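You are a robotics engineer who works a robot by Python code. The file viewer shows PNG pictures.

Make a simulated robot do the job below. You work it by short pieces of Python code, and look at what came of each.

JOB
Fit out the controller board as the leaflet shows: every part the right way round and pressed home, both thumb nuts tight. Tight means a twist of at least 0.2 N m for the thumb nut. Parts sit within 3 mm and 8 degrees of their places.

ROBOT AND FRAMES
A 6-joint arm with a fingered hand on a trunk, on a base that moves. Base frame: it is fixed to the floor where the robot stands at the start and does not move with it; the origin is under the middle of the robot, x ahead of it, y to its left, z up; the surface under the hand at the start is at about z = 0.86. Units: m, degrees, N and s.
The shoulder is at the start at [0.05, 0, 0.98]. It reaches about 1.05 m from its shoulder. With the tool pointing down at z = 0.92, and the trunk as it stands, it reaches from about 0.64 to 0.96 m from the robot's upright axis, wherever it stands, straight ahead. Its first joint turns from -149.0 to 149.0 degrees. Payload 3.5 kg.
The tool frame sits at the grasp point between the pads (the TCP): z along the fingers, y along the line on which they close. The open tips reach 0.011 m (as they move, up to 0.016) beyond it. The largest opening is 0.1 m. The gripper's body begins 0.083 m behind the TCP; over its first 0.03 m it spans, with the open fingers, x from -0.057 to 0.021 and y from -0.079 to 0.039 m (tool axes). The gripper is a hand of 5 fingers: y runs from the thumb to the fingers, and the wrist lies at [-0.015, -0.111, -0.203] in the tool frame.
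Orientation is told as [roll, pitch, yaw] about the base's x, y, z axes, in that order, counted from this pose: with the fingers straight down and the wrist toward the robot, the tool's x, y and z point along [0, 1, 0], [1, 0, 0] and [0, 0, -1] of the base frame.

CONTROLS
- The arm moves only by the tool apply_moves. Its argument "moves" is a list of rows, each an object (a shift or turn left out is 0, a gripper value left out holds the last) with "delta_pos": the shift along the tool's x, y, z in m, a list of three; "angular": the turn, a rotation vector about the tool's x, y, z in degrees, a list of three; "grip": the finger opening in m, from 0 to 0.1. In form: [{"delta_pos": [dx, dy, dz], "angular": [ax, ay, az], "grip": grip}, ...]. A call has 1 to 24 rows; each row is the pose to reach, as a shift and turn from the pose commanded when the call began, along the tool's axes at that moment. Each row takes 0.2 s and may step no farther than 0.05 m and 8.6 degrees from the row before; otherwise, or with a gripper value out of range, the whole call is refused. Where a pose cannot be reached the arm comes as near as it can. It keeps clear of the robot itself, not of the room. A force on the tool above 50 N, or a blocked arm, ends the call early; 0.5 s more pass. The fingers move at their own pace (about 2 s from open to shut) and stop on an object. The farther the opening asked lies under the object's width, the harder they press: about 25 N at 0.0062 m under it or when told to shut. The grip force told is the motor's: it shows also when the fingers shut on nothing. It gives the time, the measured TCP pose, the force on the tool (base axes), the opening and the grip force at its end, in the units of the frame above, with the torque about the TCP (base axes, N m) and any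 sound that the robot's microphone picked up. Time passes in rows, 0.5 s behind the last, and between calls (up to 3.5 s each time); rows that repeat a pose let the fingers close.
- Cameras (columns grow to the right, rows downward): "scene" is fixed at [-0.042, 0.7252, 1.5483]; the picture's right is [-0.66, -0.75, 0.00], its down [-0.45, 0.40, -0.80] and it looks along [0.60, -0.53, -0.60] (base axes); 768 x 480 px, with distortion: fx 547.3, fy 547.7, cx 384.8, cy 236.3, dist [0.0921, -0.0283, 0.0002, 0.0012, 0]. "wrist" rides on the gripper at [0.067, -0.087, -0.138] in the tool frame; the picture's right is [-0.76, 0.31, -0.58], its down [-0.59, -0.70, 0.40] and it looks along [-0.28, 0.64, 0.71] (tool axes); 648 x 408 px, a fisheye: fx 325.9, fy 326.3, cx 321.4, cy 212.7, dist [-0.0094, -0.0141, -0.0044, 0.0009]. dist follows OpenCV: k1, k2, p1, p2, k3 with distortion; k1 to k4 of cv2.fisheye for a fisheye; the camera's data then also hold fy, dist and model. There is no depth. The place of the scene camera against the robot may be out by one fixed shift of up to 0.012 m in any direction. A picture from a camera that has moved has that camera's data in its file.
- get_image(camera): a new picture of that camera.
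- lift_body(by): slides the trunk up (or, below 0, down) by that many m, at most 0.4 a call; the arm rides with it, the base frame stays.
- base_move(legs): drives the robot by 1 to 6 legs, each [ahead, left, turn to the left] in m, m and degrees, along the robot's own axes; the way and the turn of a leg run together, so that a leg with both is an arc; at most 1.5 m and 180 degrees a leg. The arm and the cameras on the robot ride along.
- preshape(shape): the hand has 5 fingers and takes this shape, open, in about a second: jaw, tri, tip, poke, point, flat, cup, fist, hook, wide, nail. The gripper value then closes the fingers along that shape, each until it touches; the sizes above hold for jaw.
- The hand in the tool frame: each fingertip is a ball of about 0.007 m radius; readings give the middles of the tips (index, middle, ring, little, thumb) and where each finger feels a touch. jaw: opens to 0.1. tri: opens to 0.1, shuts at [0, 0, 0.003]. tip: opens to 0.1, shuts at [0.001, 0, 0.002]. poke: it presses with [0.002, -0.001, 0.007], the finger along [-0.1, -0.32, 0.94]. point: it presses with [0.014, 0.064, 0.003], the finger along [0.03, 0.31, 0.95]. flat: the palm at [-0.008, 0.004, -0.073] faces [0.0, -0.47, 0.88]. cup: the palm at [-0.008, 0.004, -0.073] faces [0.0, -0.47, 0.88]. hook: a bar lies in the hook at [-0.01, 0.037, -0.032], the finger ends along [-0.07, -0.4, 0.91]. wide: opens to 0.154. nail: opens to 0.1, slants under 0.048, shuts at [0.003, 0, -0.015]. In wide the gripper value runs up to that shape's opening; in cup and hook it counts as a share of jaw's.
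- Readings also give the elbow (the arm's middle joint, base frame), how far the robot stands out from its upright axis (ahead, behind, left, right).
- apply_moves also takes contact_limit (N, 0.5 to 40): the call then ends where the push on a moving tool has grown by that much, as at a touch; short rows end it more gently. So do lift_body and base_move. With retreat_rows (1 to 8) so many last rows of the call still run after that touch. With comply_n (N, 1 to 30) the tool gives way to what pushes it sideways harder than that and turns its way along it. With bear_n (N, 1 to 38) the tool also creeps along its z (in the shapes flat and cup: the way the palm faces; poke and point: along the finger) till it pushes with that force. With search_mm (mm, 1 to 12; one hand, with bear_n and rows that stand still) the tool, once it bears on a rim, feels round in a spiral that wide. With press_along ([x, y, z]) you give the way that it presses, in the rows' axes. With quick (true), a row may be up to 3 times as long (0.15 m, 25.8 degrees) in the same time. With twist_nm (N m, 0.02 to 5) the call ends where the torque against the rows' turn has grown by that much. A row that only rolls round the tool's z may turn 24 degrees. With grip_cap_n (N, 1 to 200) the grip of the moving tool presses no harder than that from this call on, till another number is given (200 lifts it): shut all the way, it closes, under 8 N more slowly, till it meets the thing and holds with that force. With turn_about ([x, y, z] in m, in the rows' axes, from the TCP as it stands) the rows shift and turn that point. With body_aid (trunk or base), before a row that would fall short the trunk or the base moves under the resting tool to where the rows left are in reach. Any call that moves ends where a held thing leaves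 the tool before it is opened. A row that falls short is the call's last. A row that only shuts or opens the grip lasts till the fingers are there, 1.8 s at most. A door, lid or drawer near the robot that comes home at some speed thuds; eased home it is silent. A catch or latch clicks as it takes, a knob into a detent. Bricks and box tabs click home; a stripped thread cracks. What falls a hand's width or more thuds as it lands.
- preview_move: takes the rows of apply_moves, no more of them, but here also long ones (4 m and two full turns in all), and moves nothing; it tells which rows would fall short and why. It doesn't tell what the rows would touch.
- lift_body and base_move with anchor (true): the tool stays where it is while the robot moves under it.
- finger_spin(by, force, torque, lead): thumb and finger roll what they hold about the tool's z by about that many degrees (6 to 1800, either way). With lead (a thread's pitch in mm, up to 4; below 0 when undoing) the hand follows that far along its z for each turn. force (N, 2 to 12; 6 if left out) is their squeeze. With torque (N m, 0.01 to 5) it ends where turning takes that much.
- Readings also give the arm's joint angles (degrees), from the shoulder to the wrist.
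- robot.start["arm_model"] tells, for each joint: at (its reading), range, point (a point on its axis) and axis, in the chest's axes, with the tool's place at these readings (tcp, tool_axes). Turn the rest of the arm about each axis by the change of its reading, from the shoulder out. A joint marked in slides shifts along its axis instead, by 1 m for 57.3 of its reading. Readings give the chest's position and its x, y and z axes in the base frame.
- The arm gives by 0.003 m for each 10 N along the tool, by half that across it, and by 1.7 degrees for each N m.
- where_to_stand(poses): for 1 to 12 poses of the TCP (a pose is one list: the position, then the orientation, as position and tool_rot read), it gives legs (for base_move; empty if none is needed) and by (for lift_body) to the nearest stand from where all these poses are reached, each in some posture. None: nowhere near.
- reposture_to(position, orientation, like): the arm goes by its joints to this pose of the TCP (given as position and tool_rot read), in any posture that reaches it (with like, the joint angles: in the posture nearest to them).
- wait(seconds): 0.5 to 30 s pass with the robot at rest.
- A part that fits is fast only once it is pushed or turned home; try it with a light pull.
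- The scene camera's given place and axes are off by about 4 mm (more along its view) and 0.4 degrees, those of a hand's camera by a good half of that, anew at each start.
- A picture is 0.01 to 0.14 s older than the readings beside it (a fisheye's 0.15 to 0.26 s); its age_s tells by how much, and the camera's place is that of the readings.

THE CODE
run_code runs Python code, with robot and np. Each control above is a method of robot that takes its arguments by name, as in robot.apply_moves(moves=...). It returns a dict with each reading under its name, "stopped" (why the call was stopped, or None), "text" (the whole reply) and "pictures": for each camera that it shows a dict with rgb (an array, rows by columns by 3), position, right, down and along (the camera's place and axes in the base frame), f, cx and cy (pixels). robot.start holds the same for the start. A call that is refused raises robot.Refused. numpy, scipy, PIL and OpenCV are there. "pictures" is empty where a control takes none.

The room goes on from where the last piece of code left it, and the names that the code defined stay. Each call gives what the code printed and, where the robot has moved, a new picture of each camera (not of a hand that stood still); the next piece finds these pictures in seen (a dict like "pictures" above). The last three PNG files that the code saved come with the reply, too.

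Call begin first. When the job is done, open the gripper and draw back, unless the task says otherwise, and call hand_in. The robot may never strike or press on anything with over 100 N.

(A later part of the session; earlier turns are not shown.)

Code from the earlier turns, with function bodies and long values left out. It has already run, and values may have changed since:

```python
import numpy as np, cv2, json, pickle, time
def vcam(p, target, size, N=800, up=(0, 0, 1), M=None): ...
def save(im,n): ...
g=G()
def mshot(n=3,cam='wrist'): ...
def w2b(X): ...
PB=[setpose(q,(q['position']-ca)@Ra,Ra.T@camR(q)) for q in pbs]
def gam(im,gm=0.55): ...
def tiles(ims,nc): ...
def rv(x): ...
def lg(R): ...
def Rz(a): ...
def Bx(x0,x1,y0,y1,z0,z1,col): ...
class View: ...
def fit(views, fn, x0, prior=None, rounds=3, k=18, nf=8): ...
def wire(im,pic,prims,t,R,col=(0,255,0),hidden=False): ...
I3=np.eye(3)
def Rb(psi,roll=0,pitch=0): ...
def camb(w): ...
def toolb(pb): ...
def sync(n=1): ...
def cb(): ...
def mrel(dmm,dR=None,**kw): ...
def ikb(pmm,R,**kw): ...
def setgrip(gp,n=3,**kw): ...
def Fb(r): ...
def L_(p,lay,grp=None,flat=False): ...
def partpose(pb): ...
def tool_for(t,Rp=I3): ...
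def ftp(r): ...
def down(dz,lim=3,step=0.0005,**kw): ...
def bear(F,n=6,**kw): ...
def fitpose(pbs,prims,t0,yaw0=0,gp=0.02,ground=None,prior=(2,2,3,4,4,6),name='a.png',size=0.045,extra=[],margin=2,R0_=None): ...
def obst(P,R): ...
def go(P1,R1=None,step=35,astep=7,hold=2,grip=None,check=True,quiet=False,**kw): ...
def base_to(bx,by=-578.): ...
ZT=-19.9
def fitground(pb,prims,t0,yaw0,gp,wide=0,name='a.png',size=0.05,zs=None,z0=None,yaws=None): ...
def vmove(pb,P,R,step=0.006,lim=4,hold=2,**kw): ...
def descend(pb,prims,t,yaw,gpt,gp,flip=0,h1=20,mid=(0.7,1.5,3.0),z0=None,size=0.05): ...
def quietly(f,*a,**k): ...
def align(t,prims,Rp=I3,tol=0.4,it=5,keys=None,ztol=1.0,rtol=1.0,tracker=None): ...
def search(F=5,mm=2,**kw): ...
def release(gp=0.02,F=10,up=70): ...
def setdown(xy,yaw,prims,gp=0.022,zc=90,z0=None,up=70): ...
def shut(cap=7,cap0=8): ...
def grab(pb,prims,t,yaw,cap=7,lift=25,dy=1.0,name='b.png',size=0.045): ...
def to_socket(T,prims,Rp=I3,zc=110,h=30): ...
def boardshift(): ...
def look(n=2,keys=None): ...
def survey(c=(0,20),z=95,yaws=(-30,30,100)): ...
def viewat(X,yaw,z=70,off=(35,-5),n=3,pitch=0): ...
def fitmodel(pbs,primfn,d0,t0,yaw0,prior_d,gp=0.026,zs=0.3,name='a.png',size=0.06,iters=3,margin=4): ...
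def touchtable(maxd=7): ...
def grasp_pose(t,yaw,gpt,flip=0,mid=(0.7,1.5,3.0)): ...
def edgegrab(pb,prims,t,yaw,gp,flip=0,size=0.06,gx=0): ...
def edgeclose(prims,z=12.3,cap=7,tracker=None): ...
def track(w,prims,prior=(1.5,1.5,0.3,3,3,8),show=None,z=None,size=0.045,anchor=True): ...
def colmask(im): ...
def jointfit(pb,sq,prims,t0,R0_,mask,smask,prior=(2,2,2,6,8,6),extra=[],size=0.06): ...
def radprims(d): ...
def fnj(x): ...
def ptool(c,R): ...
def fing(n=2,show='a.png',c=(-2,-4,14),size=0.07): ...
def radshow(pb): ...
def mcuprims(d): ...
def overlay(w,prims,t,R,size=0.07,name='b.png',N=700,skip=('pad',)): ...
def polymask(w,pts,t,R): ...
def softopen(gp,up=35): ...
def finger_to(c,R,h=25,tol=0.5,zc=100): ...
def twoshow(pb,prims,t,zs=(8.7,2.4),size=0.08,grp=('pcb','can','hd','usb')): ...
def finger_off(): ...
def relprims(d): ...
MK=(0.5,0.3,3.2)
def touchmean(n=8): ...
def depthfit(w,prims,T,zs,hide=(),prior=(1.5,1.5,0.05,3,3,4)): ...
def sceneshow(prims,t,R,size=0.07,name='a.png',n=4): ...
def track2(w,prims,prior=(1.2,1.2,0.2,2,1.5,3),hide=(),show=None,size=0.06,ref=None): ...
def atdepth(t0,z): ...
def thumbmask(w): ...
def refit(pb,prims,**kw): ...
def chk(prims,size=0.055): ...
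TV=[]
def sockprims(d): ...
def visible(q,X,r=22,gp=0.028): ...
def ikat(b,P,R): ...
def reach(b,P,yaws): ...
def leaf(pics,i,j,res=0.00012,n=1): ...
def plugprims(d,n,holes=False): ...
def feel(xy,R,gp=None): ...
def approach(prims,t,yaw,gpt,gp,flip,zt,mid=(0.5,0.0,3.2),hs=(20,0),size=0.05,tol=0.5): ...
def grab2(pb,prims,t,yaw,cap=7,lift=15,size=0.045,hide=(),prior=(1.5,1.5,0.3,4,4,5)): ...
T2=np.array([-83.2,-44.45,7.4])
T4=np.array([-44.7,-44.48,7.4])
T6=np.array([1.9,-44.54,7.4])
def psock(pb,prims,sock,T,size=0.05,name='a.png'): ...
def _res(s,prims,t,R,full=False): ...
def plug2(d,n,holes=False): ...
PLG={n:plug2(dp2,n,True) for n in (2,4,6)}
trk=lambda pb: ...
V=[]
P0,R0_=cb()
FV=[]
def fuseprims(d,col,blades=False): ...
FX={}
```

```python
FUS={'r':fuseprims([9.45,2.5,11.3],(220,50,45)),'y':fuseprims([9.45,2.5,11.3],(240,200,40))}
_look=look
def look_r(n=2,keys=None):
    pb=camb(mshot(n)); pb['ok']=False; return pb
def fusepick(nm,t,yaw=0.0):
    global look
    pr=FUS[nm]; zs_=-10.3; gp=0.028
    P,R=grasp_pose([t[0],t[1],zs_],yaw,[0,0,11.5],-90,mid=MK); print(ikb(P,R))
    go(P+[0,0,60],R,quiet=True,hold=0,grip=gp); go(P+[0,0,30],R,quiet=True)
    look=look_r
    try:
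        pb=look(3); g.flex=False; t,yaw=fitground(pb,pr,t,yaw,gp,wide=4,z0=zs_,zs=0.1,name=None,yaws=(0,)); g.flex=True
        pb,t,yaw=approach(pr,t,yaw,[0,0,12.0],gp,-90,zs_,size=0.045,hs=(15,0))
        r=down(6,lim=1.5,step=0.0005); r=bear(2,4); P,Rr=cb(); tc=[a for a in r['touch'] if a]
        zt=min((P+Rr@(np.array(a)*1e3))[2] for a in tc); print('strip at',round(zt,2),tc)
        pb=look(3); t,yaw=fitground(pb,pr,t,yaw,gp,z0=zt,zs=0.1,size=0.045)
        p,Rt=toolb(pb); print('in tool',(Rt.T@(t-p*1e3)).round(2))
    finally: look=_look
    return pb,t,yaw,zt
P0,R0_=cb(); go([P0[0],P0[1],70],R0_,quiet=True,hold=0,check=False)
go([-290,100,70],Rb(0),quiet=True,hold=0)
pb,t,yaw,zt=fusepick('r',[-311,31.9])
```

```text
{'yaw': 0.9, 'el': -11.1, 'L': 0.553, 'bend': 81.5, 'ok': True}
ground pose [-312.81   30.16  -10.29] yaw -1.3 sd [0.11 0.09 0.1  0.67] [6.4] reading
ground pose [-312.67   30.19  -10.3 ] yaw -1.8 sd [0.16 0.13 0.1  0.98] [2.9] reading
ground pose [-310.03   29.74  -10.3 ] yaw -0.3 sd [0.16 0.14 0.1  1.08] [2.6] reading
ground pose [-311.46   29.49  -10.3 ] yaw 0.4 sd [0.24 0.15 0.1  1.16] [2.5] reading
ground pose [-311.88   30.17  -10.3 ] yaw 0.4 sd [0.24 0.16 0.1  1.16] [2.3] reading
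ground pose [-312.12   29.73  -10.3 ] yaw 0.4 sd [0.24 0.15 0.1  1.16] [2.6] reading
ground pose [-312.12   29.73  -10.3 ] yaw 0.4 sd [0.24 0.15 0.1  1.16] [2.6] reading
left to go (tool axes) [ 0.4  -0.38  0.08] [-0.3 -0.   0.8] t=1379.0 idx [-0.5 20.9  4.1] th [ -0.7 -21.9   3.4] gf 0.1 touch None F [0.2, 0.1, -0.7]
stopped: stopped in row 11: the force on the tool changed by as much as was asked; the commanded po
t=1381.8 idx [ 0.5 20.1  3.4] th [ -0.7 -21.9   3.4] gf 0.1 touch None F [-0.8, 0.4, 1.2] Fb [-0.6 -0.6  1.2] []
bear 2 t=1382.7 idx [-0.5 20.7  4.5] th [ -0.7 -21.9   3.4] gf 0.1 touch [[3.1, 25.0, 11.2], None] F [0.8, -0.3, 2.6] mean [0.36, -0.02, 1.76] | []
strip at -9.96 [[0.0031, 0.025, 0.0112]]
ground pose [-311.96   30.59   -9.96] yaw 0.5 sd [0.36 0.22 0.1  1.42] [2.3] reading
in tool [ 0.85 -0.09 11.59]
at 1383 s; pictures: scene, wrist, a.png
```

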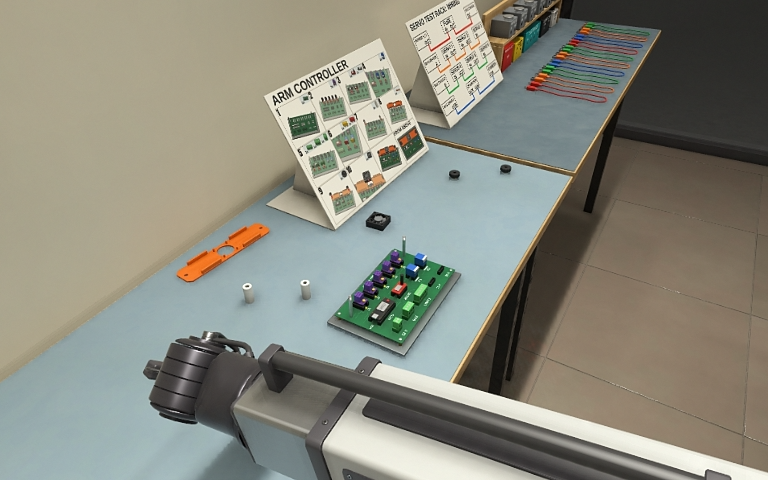

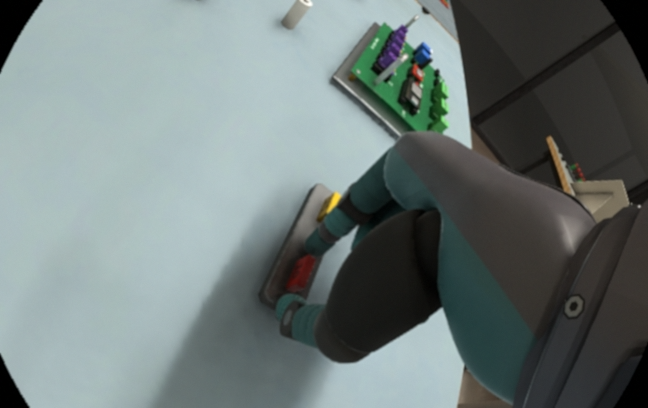

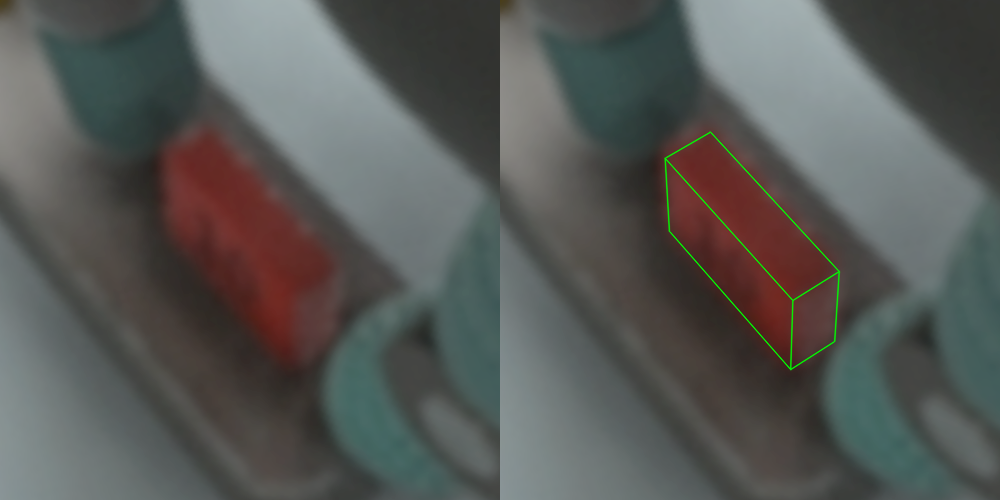

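```python
def fusegrab(nm,pb,t,yaw):
    pr=FUS[nm]; p,Rt=toolb(pb); g.tH=Rt.T@(np.array(t)-p*1e3); g.RH=Rt.T@Rz(yaw); z0=cb()[0][2]; za=w2b(g.p)[2]
    r=mrel([0,0,0.9],hold=2,quiet=True); print(ftp(r)); g.tH[2]+=(w2b(g.p)[2]-za)*1e3; print(g.tH)
    shut(7)
    r=mrel([0,0,4],step=0.001,hold=1,quiet=True); print(ftp(r),r['stopped'])
    r=mrel([0,0,14],step=0.002,hold=1,quiet=True); print(ftp(r),r['stopped'])
    w=mshot(3); return w
w=fusegrab('r',pb,t,yaw); overlay(w,FUS['r'],g.tH,g.RH,size=0.05)
```

```text
t=1383.4 idx [-0.5 20.7  4.5] th [ -0.7 -21.9   3.4] gf 0.0 touch None F [-0.6, -0.2, 0.4]
[ 0.8548 -0.091  11.6859]
t=1385.6 idx [ 1.1 15.   2.7] th [ -1.2 -13.8   2.6] gf 8.1 touch [[1.2, 9.8, 2.9], [1.2, -10.9, 4.8]] F [-0.2, 1.2, 1.0]
t=1386.2 idx [ 1.1 15.   2.7] th [ -1.2 -13.8   2.6] gf 7.5 touch [[0.8, 10.4, 3.0], [1.7, -10.3, 4.7]] F [0.3, 0.7, 2.2]
t=1387.7 idx [ 1.1 15.   2.7] th [ -1.2 -13.8   2.6] gf 7.3 touch [[0.8, 9.3, 3.5], [-0.3, -9.3, 2.7]] F [0.2, -0.2, 0.5] None
t=1389.8 idx [ 1.1 15.   2.7] th [ -1.2 -13.8   2.6] gf 7.1 touch [[1.8, 10.4, 2.8], [0.0, -8.8, 3.0]] F [-0.2, 0.1, 1.2] None
at 1390 s; pictures: scene, wrist, b.png
```

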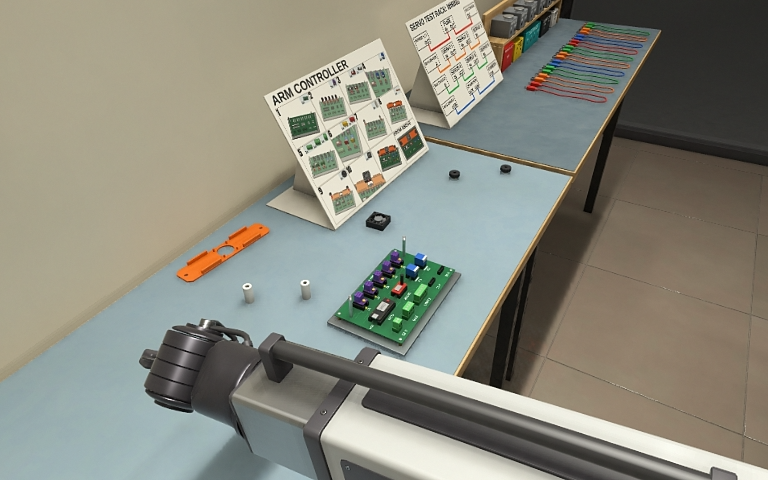

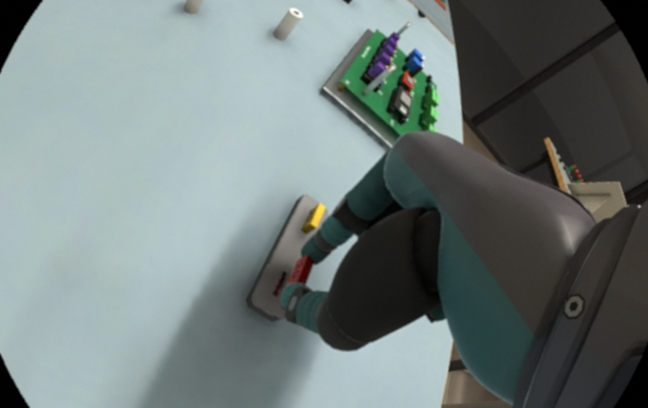

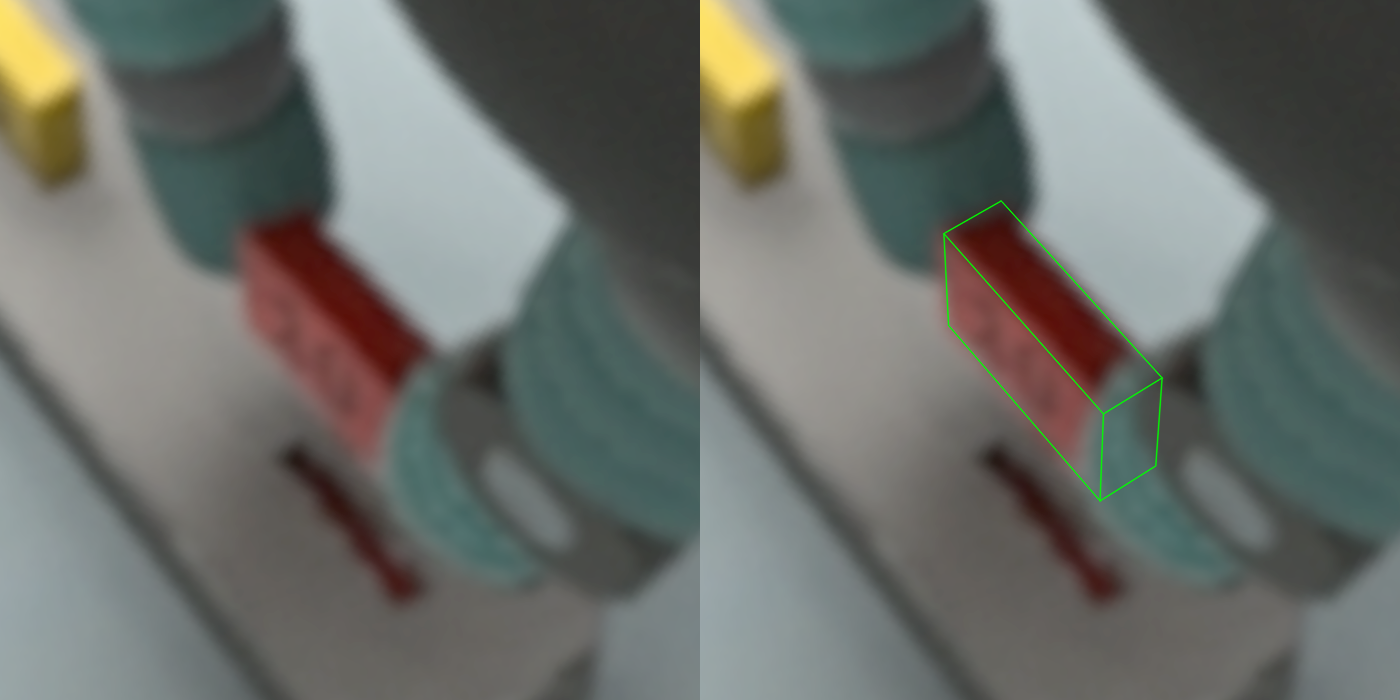

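```python
P0,R0_=cb(); go([P0[0],P0[1],80],R0_,quiet=True,hold=0,check=False)
go([-220,90,80],Rb(-20,pitch=1),quiet=True,hold=2); w1=mshot(3)
go([-190,20,80],Rb(-90,pitch=1),quiet=True,hold=2); w=mshot(3)
T=touchmean(6); g.mask=thumbmask(w); g.ref=(g.tH.copy(),g.RH.copy())
track2(w1,FUS['r'],prior=(1,1,0.2,3,3,4),show='c.png',size=0.04)
track2(w,FUS['r'],prior=(1,1,0.2,3,3,4),show='b.png',size=0.04); print(g.RH.T@(T.mean(0)-g.tH))
X=[48.6,-44.57,8]; vs=[q for q in list(TV)+list(PB) if visible(q,X,r=22)]; vs=sorted(vs,key=lambda q:np.linalg.norm(q['position']-np.array(X)*1e-3))[:4]
save(tiles([gam(vcam(q,np.array(X)*1e-3,0.035,400)['rgb'],0.5) for q in vs],4),'a.png')
```

```text
touch [[0.07, 11.13, 3.05], [-0.12, -7.97, 3.1]] sd 0.39 mid [-0.02  1.58  3.08] tips mid [-0.35  1.3   2.6 ]
held dx [-0.38  2.2   0.01  6.88 -1.44  1.49] sd [0.1  0.17 0.2  0.83 0.65 0.49] e [7.8] t [ 0.27  1.07 11.64] rot vs nominal [  6.1   3.3 -89.3]
held dx [-0.34  2.    0.02  4.75 -1.04  0.75] sd [0.09 0.18 0.2  0.91 0.57 0.49] e [7.7] t [ 0.36  1.2  11.69] rot vs nominal [  4.1   1.9 -90.1]
[-0.1944 -0.5923  8.6049]
at 1399 s; pictures: scene, wrist, c.png, b.png, a.png
```

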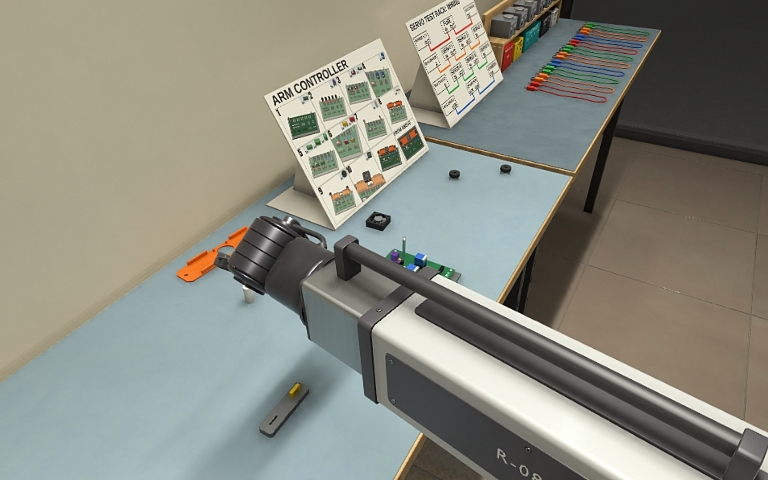

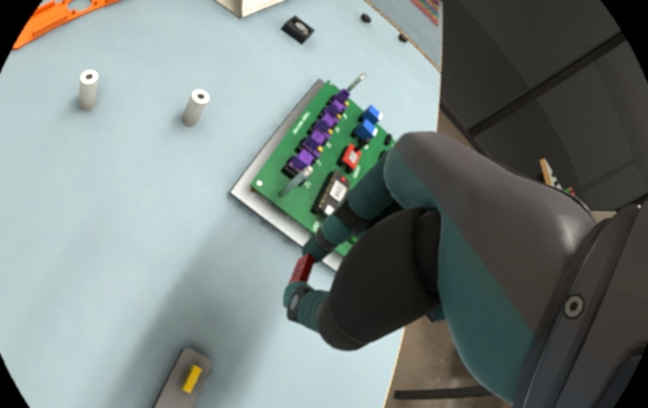

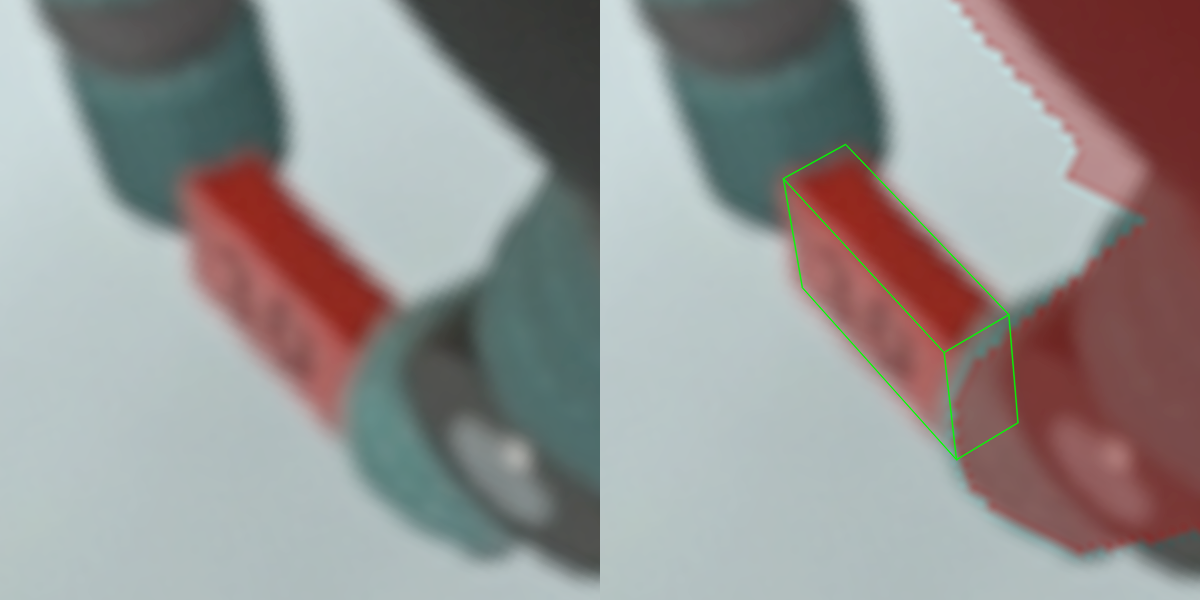

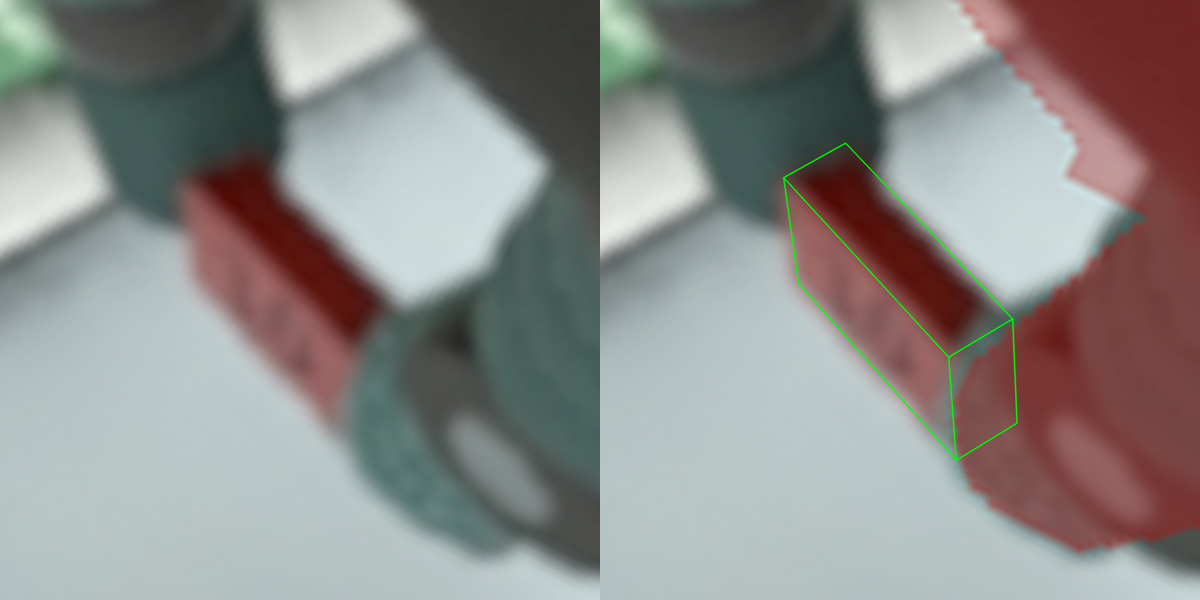

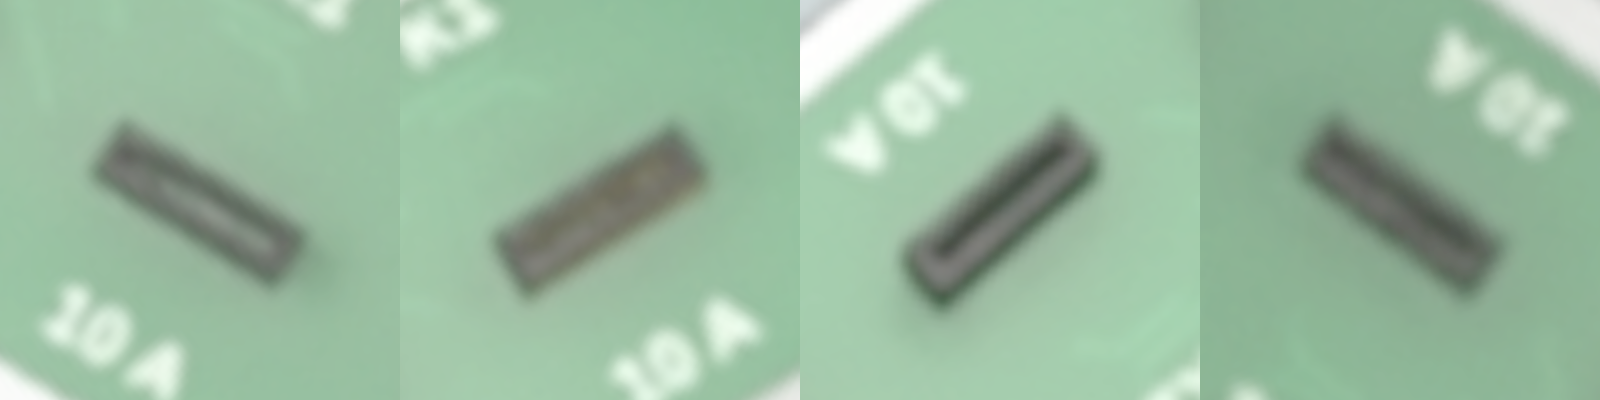

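```python
def tmask(w,d=2):
    m=thumbmask(w); return cv2.dilate(m.astype(np.uint8),cv2.getStructuringElement(cv2.MORPH_ELLIPSE,(2*d+1,2*d+1)))>0
g.mask=tmask(w,2); g.ref=(np.array([0.3,1.5,11.69]),g.ref[1])
track2(w1,FUS['r'],prior=(1,0.4,0.2,1.5,3,4))
track2(w,FUS['r'],prior=(1,0.4,0.2,1.5,3,4),show='b.png',size=0.04); print(g.RH.T@(T.mean(0)-g.tH))
g.ref=(g.tH.copy(),g.RH.copy())
TF={'r':np.array([48.6,-44.57,8.5]),'y':np.array([87.2,-44.58,8.5])}
print(ikb(*tool_for(TF['r'])))
to_socket(TF['r']+[0,0,7],FUS['r'],zc=100,h=20)
trk=lambda pb:track2(pb,FUS['r'],prior=(1.0,0.7,0.05,0.7,0.7,3))
pb=look(3); print(pb['ok'],ftp(g.r)); trk(pb); print(partpose(pb)[0])
P,R=tool_for(TF['r']+[0,0,13],I3); r=vmove(pb,P,R,step=0.004); print(r['stopped'],ftp(r))
pb=align(TF['r']+[0,0,9.5],FUS['r'],tol=0.3,it=6,tracker=trk,rtol=0.8)
HLD=[L_(Bx(-9.65,9.65,-2.7,2.7,0,8.5,(30,30,30)),0,'h')]
psock(pb,FUS['r'],HLD,TF['r'],size=0.055); print(ftp(g.r))
```

```text
held dx [ 0.07 -0.26  0.07  0.52 -1.37 -1.66] sd [0.09 0.22 0.19 1.24 0.65 0.68] e [7.3] t [ 0.16  1.17 11.76] rot vs nominal [  1.1  -1.7 -92.6]
held dx [ 0.15 -0.21  0.09  0.43 -0.92 -1.37] sd [0.09 0.24 0.19 1.24 0.56 0.63] e [6.9] t [ 0.31  1.23 11.78] rot vs nominal [  0.6  -1.4 -92.3]
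[ 0.4074 -0.5424  8.688 ]
{'yaw': -36.7, 'el': -9.0, 'L': 0.589, 'bend': 61.8, 'ok': True}
at [ 47.6 -44.2  44.6] yaw -92.1 F [0.0, -0.1, 0.1] gf 6.6
True t=1403.7 idx [ 0.3 15.7  2.3] th [ -1.  -13.1   2.9] gf 6.6 touch [[0.5, 11.0, 2.9], [-0.2, -7.6, 2.9]] F [0.0, -0.1, 0.1]
held dx [ 0.11 -0.08  0.    0.04  0.12 -0.24] sd [0.06 0.29 0.05 0.69 0.63 0.67] e [5.3] t [ 0.44  1.14 11.78] rot vs nominal [  0.6  -1.3 -92.5]
[ 52.3061 -42.849   33.3476]
None t=1405.0 idx [ 0.3 15.7  2.3] th [ -1.  -13.1   2.9] gf 7.2 touch [[-0.6, 10.7, 3.8], [0.6, -8.0, 3.4]] F [-0.8, 0.4, -0.9]
 part err [ 0.5   0.26 -3.59] [0.1 0.1 0.8] | in hand [ 0.6  1.2 11.8] [  0.5  -1.2 -91.4]
 part err [-0.37 -0.72 -0.22] [0.3 0.1 0.7] | in hand [ 0.6  1.1 11.8] [  0.6  -1.3 -91.6]
 part err [-0.63 -0.01  0.76] [0.3 0.  2.1] | in hand [ 0.7  1.2 11.8] [  0.7  -1.3 -90.1]
 part err [ 1.37  0.16 -0.21] [-0.4 -0.1 -1.5] | in hand [ 0.6  1.1 11.8] [  0.5  -1.2 -91.6]
 part err [-0.06  0.03 -0.45] [ 0.1  0.1 -0.6] | in hand [ 0.5  1.1 11.8] [  0.5  -1.3 -91.8]
t=1409.1 idx [ 0.3 15.7  2.3] th [ -1.  -13.1   2.9] gf 7.1 touch [[0.0, 10.5, 3.3], [0.5, -8.1, 2.8]] F [0.3, -0.5, 0.0]
at 1409 s; pictures: scene, wrist, b.png, a.png
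```

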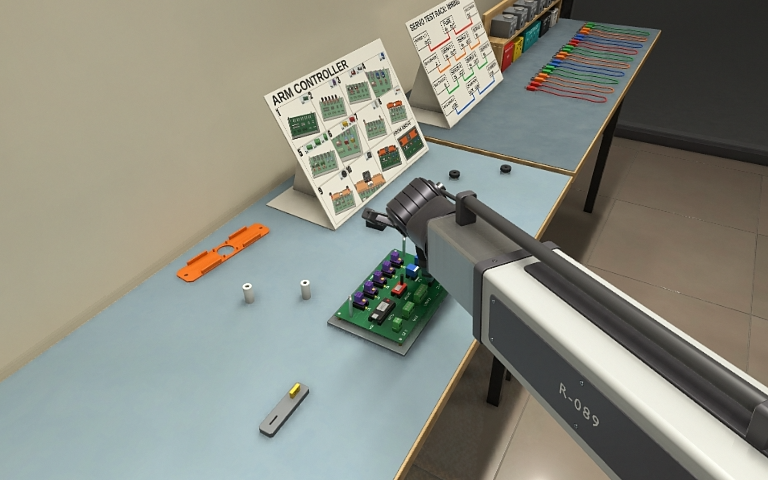

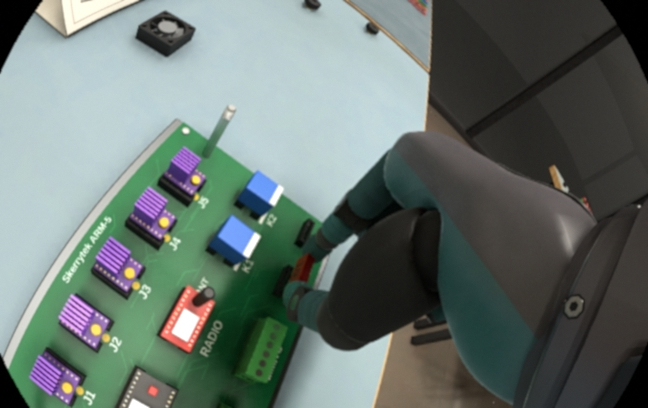

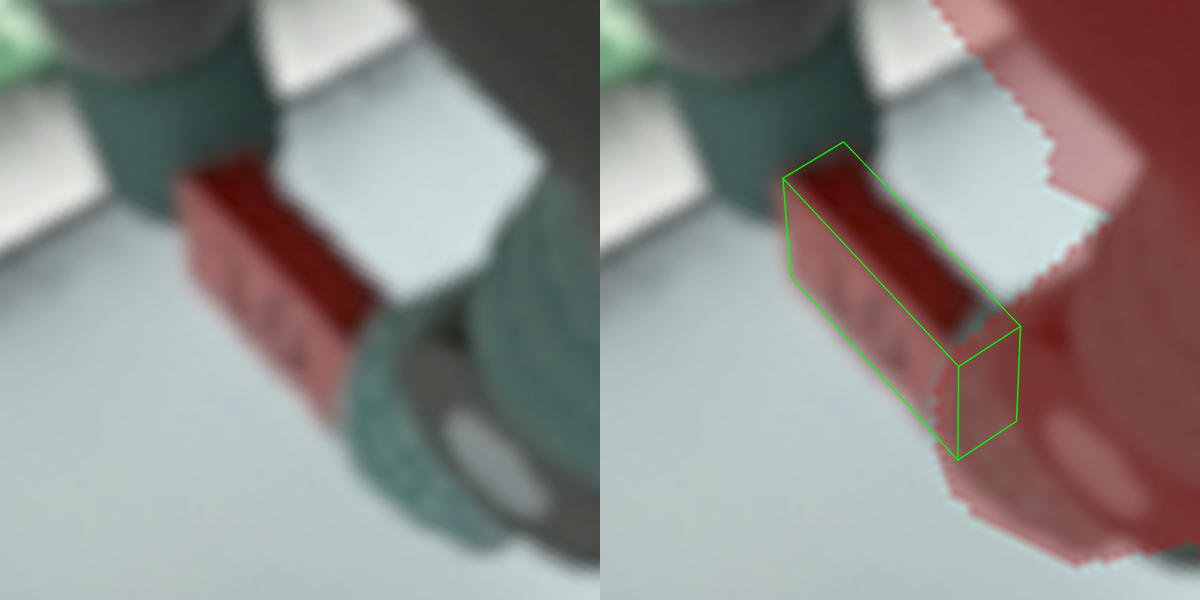

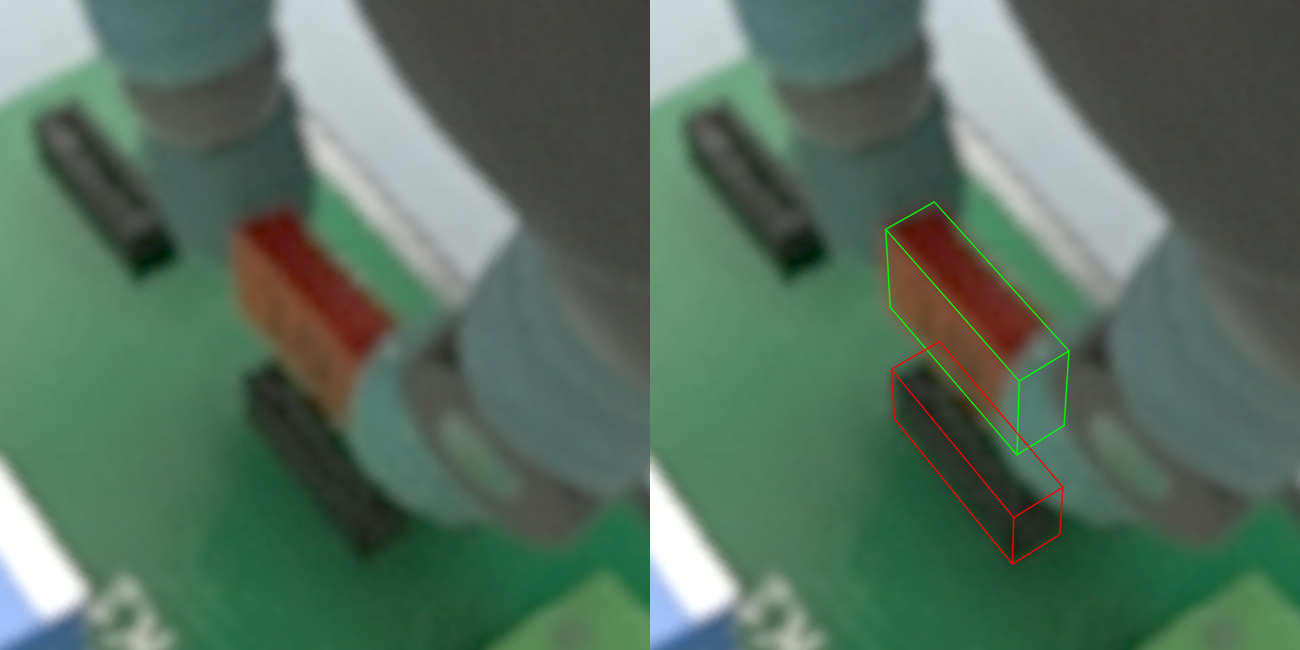

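```python
r=down(11,lim=2,step=0.0005); pb=look(2); print('rigid',partpose(pb)[0].round(2)); 
g.ref=(g.tH.copy(),g.RH.copy()); track2(pb,FUS['r'],prior=(0.5,0.3,1.5,1.5,5,3)); tp,Rq=partpose(pb); print(tp,lg(Rq))
psock(pb,FUS['r'],HLD,TF['r'],size=0.055)
```

```text
stopped: stopped in row 12: the force on the tool changed by as much as was asked; the commanded po
t=1412.0 idx [ 0.3 15.7  2.3] th [ -0.1 -12.8   2.8] gf 7.2 touch [[0.5, 12.7, 2.8], [0.3, -7.1, 2.8]] F [0.0, -0.2, 0.6] Fb [ 0.2 -0.1  0.6] []
rigid [ 48.65 -44.94  13.79]
held dx [ 0.04  0.03 -0.31 -0.09  1.68  0.57] sd [0.28 0.28 0.65 1.43 1.93 1.44] e [4.3] t [ 0.83  1.16 11.46] rot vs nominal [ -0.9  -0.  -91.2]
[ 48.7022 -44.6499  14.1137] [ 1.6619 -0.2252 -0.5134]
at 1412 s; pictures: scene, wrist, a.png
```

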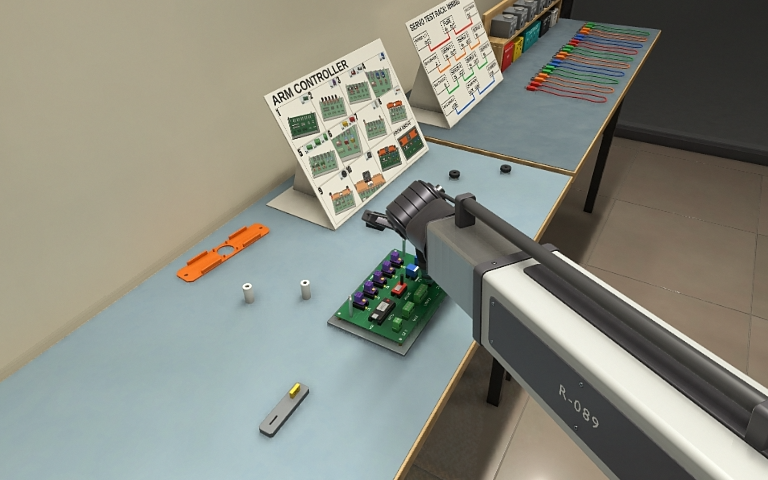

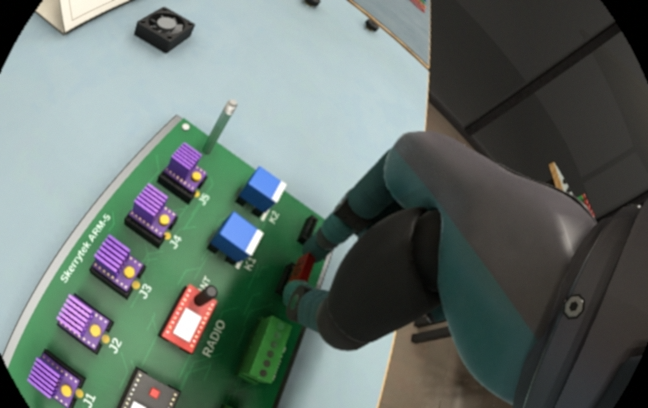

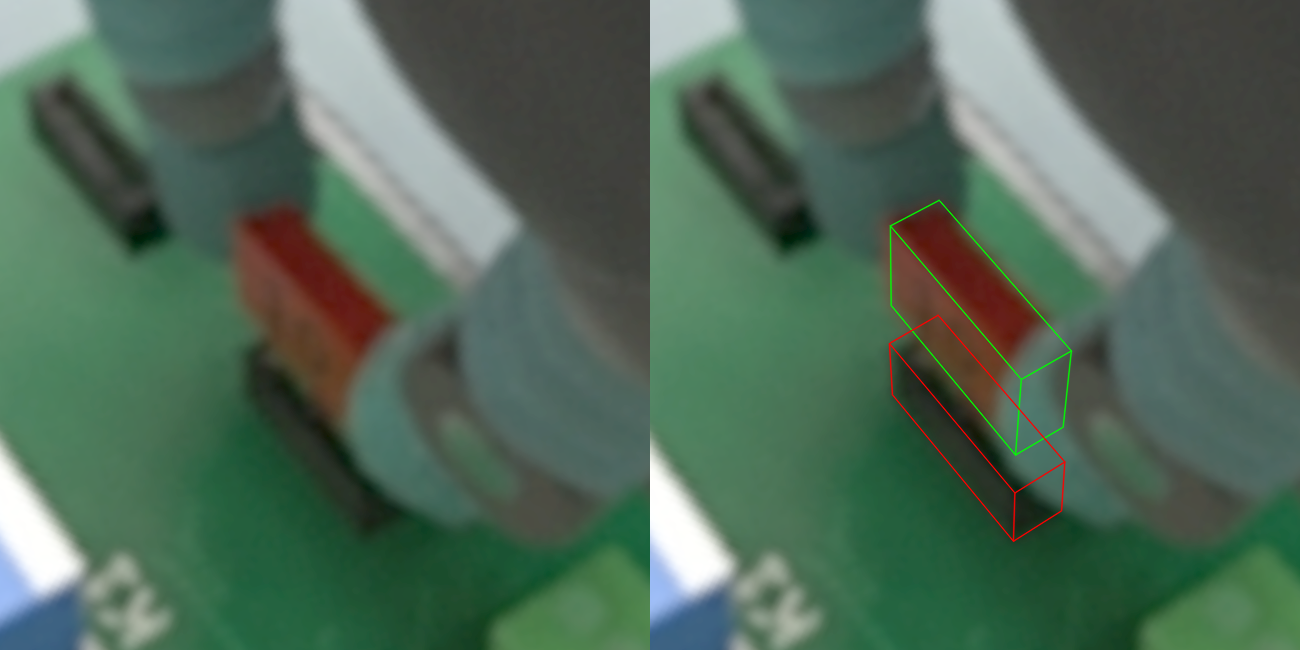

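```python
def fchk(nm):
    pb=look(2); print('rigid',partpose(pb)[0].round(2),end=' ')
    g.ref=(g.tH.copy(),g.RH.copy()); quietly(track2,pb,FUS[nm],prior=(0.5,0.3,1.5,1.5,6,3)); tp,Rq=partpose(pb); print('fit',tp.round(2),lg(Rq).round(1),'in hand',g.tH.round(1),Fb(g.r).round(1))
    psock(pb,FUS[nm],HLD,TF[nm],size=0.055); return pb
r=mrel([0,0.3,0],hold=2,quiet=True)
r=bear(4,8); pb=fchk('r')
```

```text
bear 4 t=1414.7 idx [ 0.3 15.7  2.3] th [ -0.1 -12.8   2.8] gf 7.7 touch [[-0.4, 11.6, 3.0], [0.2, -6.2, 3.1]] F [-0.9, 0.4, 3.3] mean [-0.56, 0.2, 3.04] | []
rigid [ 48.93 -43.8   13.34] fit [ 49.08 -43.48  14.95] [-0.1  1.5 -4.3] in hand [1.2 1.3 9.9] [-0.7 -0.7  3.3]
at 1415 s; pictures: scene, wrist, a.png
```

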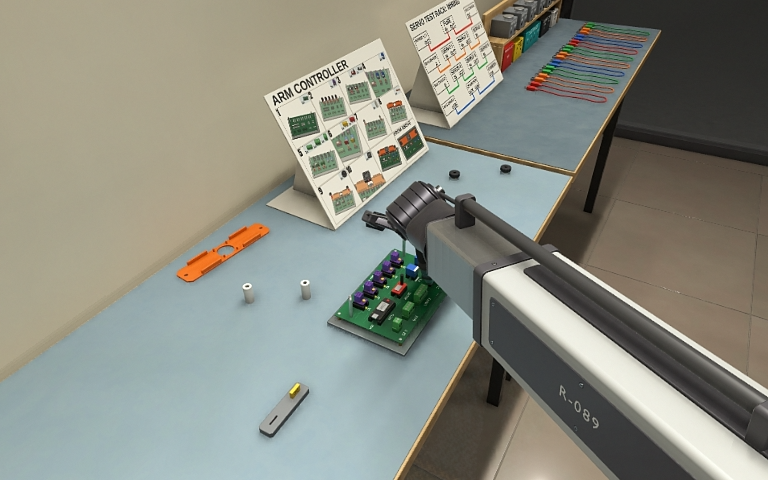

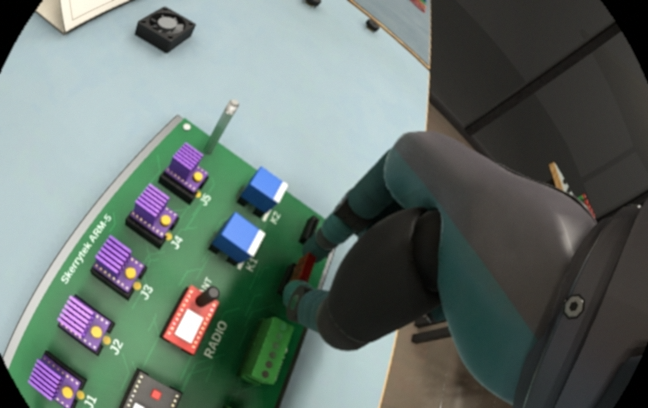

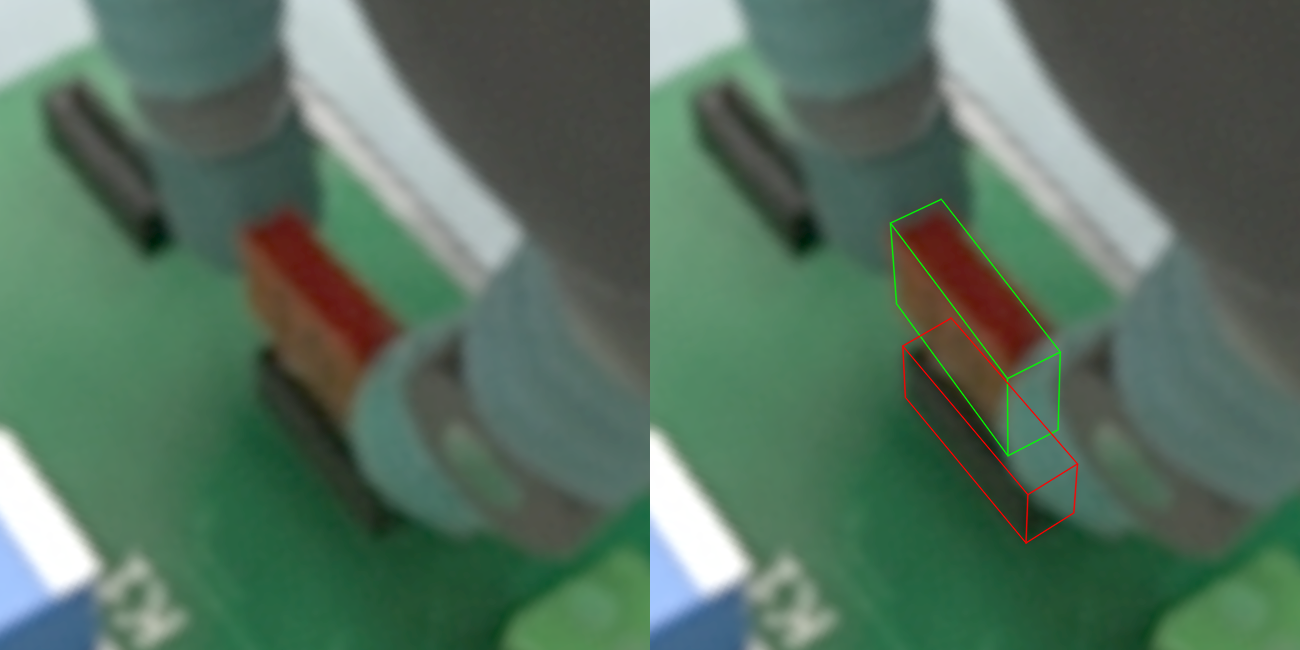

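```python
g.tH,g.RH=g.ref
r=mrel([-0.2,-0.8,0.6],hold=3,quiet=True); pb=look(2); print(partpose(pb)[0])
r=setgrip(0.0,2,grip_cap_n=9)
r=bear(5,3,search_mm=1.2); pb=look(2); print(partpose(pb)[0]); psock(pb,FUS['r'],HLD,TF['r'],size=0.055)
```

```text
[ 48.9994 -45.3274  13.2638]
bear 5 t=1433.2 idx [-0.4 15.8  3.1] th [ -0.1 -12.8   2.8] gf 9.2 touch [[0.1, 11.3, 2.9], [-0.2, -8.5, 2.9]] F [-0.9, 1.6, 5.8] mean [-0.39, -0.32, 3.73] | ['the tool went since the first touch: [-0.0013, -0.0003, -0.0037]']
[ 48.7184 -46.8371   8.8635]
at 1433 s; pictures: scene, wrist, a.png
```

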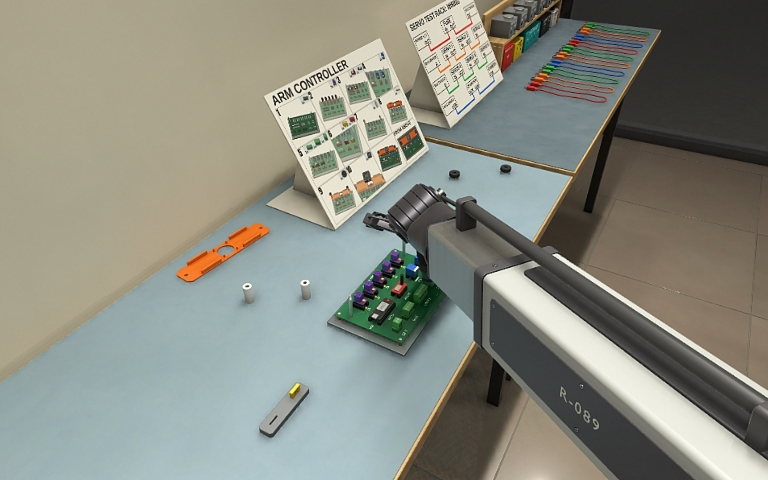

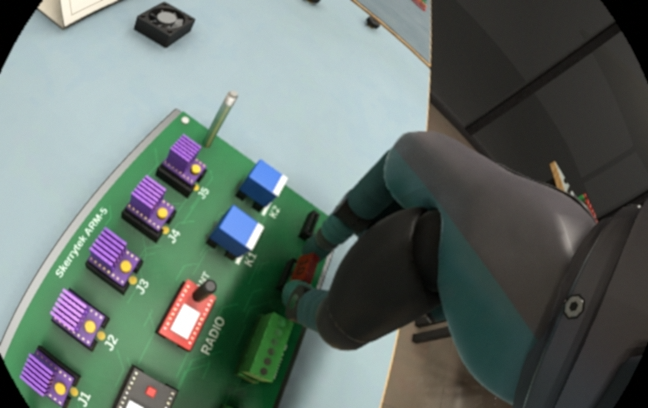

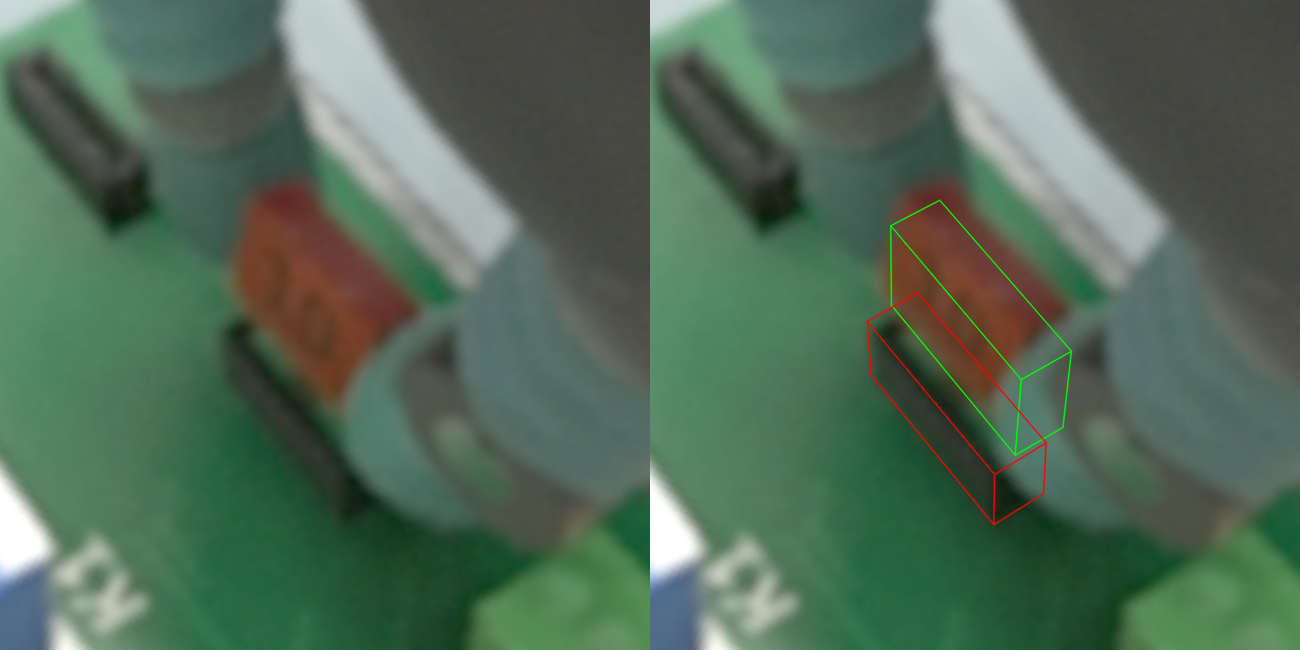

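```python
def fusefit(pb,nm,t0,rx,hide=None,show='a.png',prior=(0.7,1.5,2,8,2,3)):
    pr=FUS[nm]+[L_(Bx(-7.2,7.2,-0.4,0.4,-6.5,0,(90,130,90)),0,'blade',True)]
    hl=HLD[0]; best=[]
    def fn(x):
        R=rv(x[3:]); t=np.array(t0)+x[:3]; return pr,(t+R@[0,0,6.5])*1e-3,R
    for r0 in rx:
        x0=np.array([0,0,0,r0,0,0.]); v=View(pb,*fn(x0),margin=4,mask=g.mask); x,sd,e=fit([v],fn,x0,prior=prior)
        v=View(pb,*fn(x),margin=4,mask=g.mask); x,sd,e=fit([v],fn,x,prior=prior)
        print('tips',(np.array(t0)+x[:3]).round(2),'rot',x[3:].round(1),sd.round(2),e); best.append((e[0],x))
    x=min(best,key=lambda a:a[0])[1]; _,t,R=fn(x)
    v=vcam(pb,t+[0,0,0.002],0.04,650); im=gam(v['rgb'],0.6); im2=wire(im.copy(),v,pr,t,R); im2=wire(im2,v,HLD,np.array([*TF[nm][:2],0])*1e-3,I3,col=(255,0,0)); save(np.hstack([im,im2]),show)
    return t*1e3,R
pb=look(4); tq,Rq=fusefit(pb,'r',[48.9,-44.5,6.5],(8,15)); print(tq,toolb(pb)[0]*1e3,Fb(g.r))
```

```text
tips [ 49.19 -44.     5.64] rot [11.7  0.6 -6.8] [0.55 0.4  0.96 1.23 1.16 0.92] [np.float64(3.644544656221007)]
tips [ 49.19 -43.93   5.56] rot [12.6  1.2 -6.7] [0.56 0.4  0.96 1.25 1.16 0.93] [np.float64(3.666626435081171)]
[ 49.175  -45.3271  12.0046] [ 47.5886 -47.866   20.3149] [-1.8052 -0.3338  5.8   ]
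at 1433 s; pictures: a.png
```

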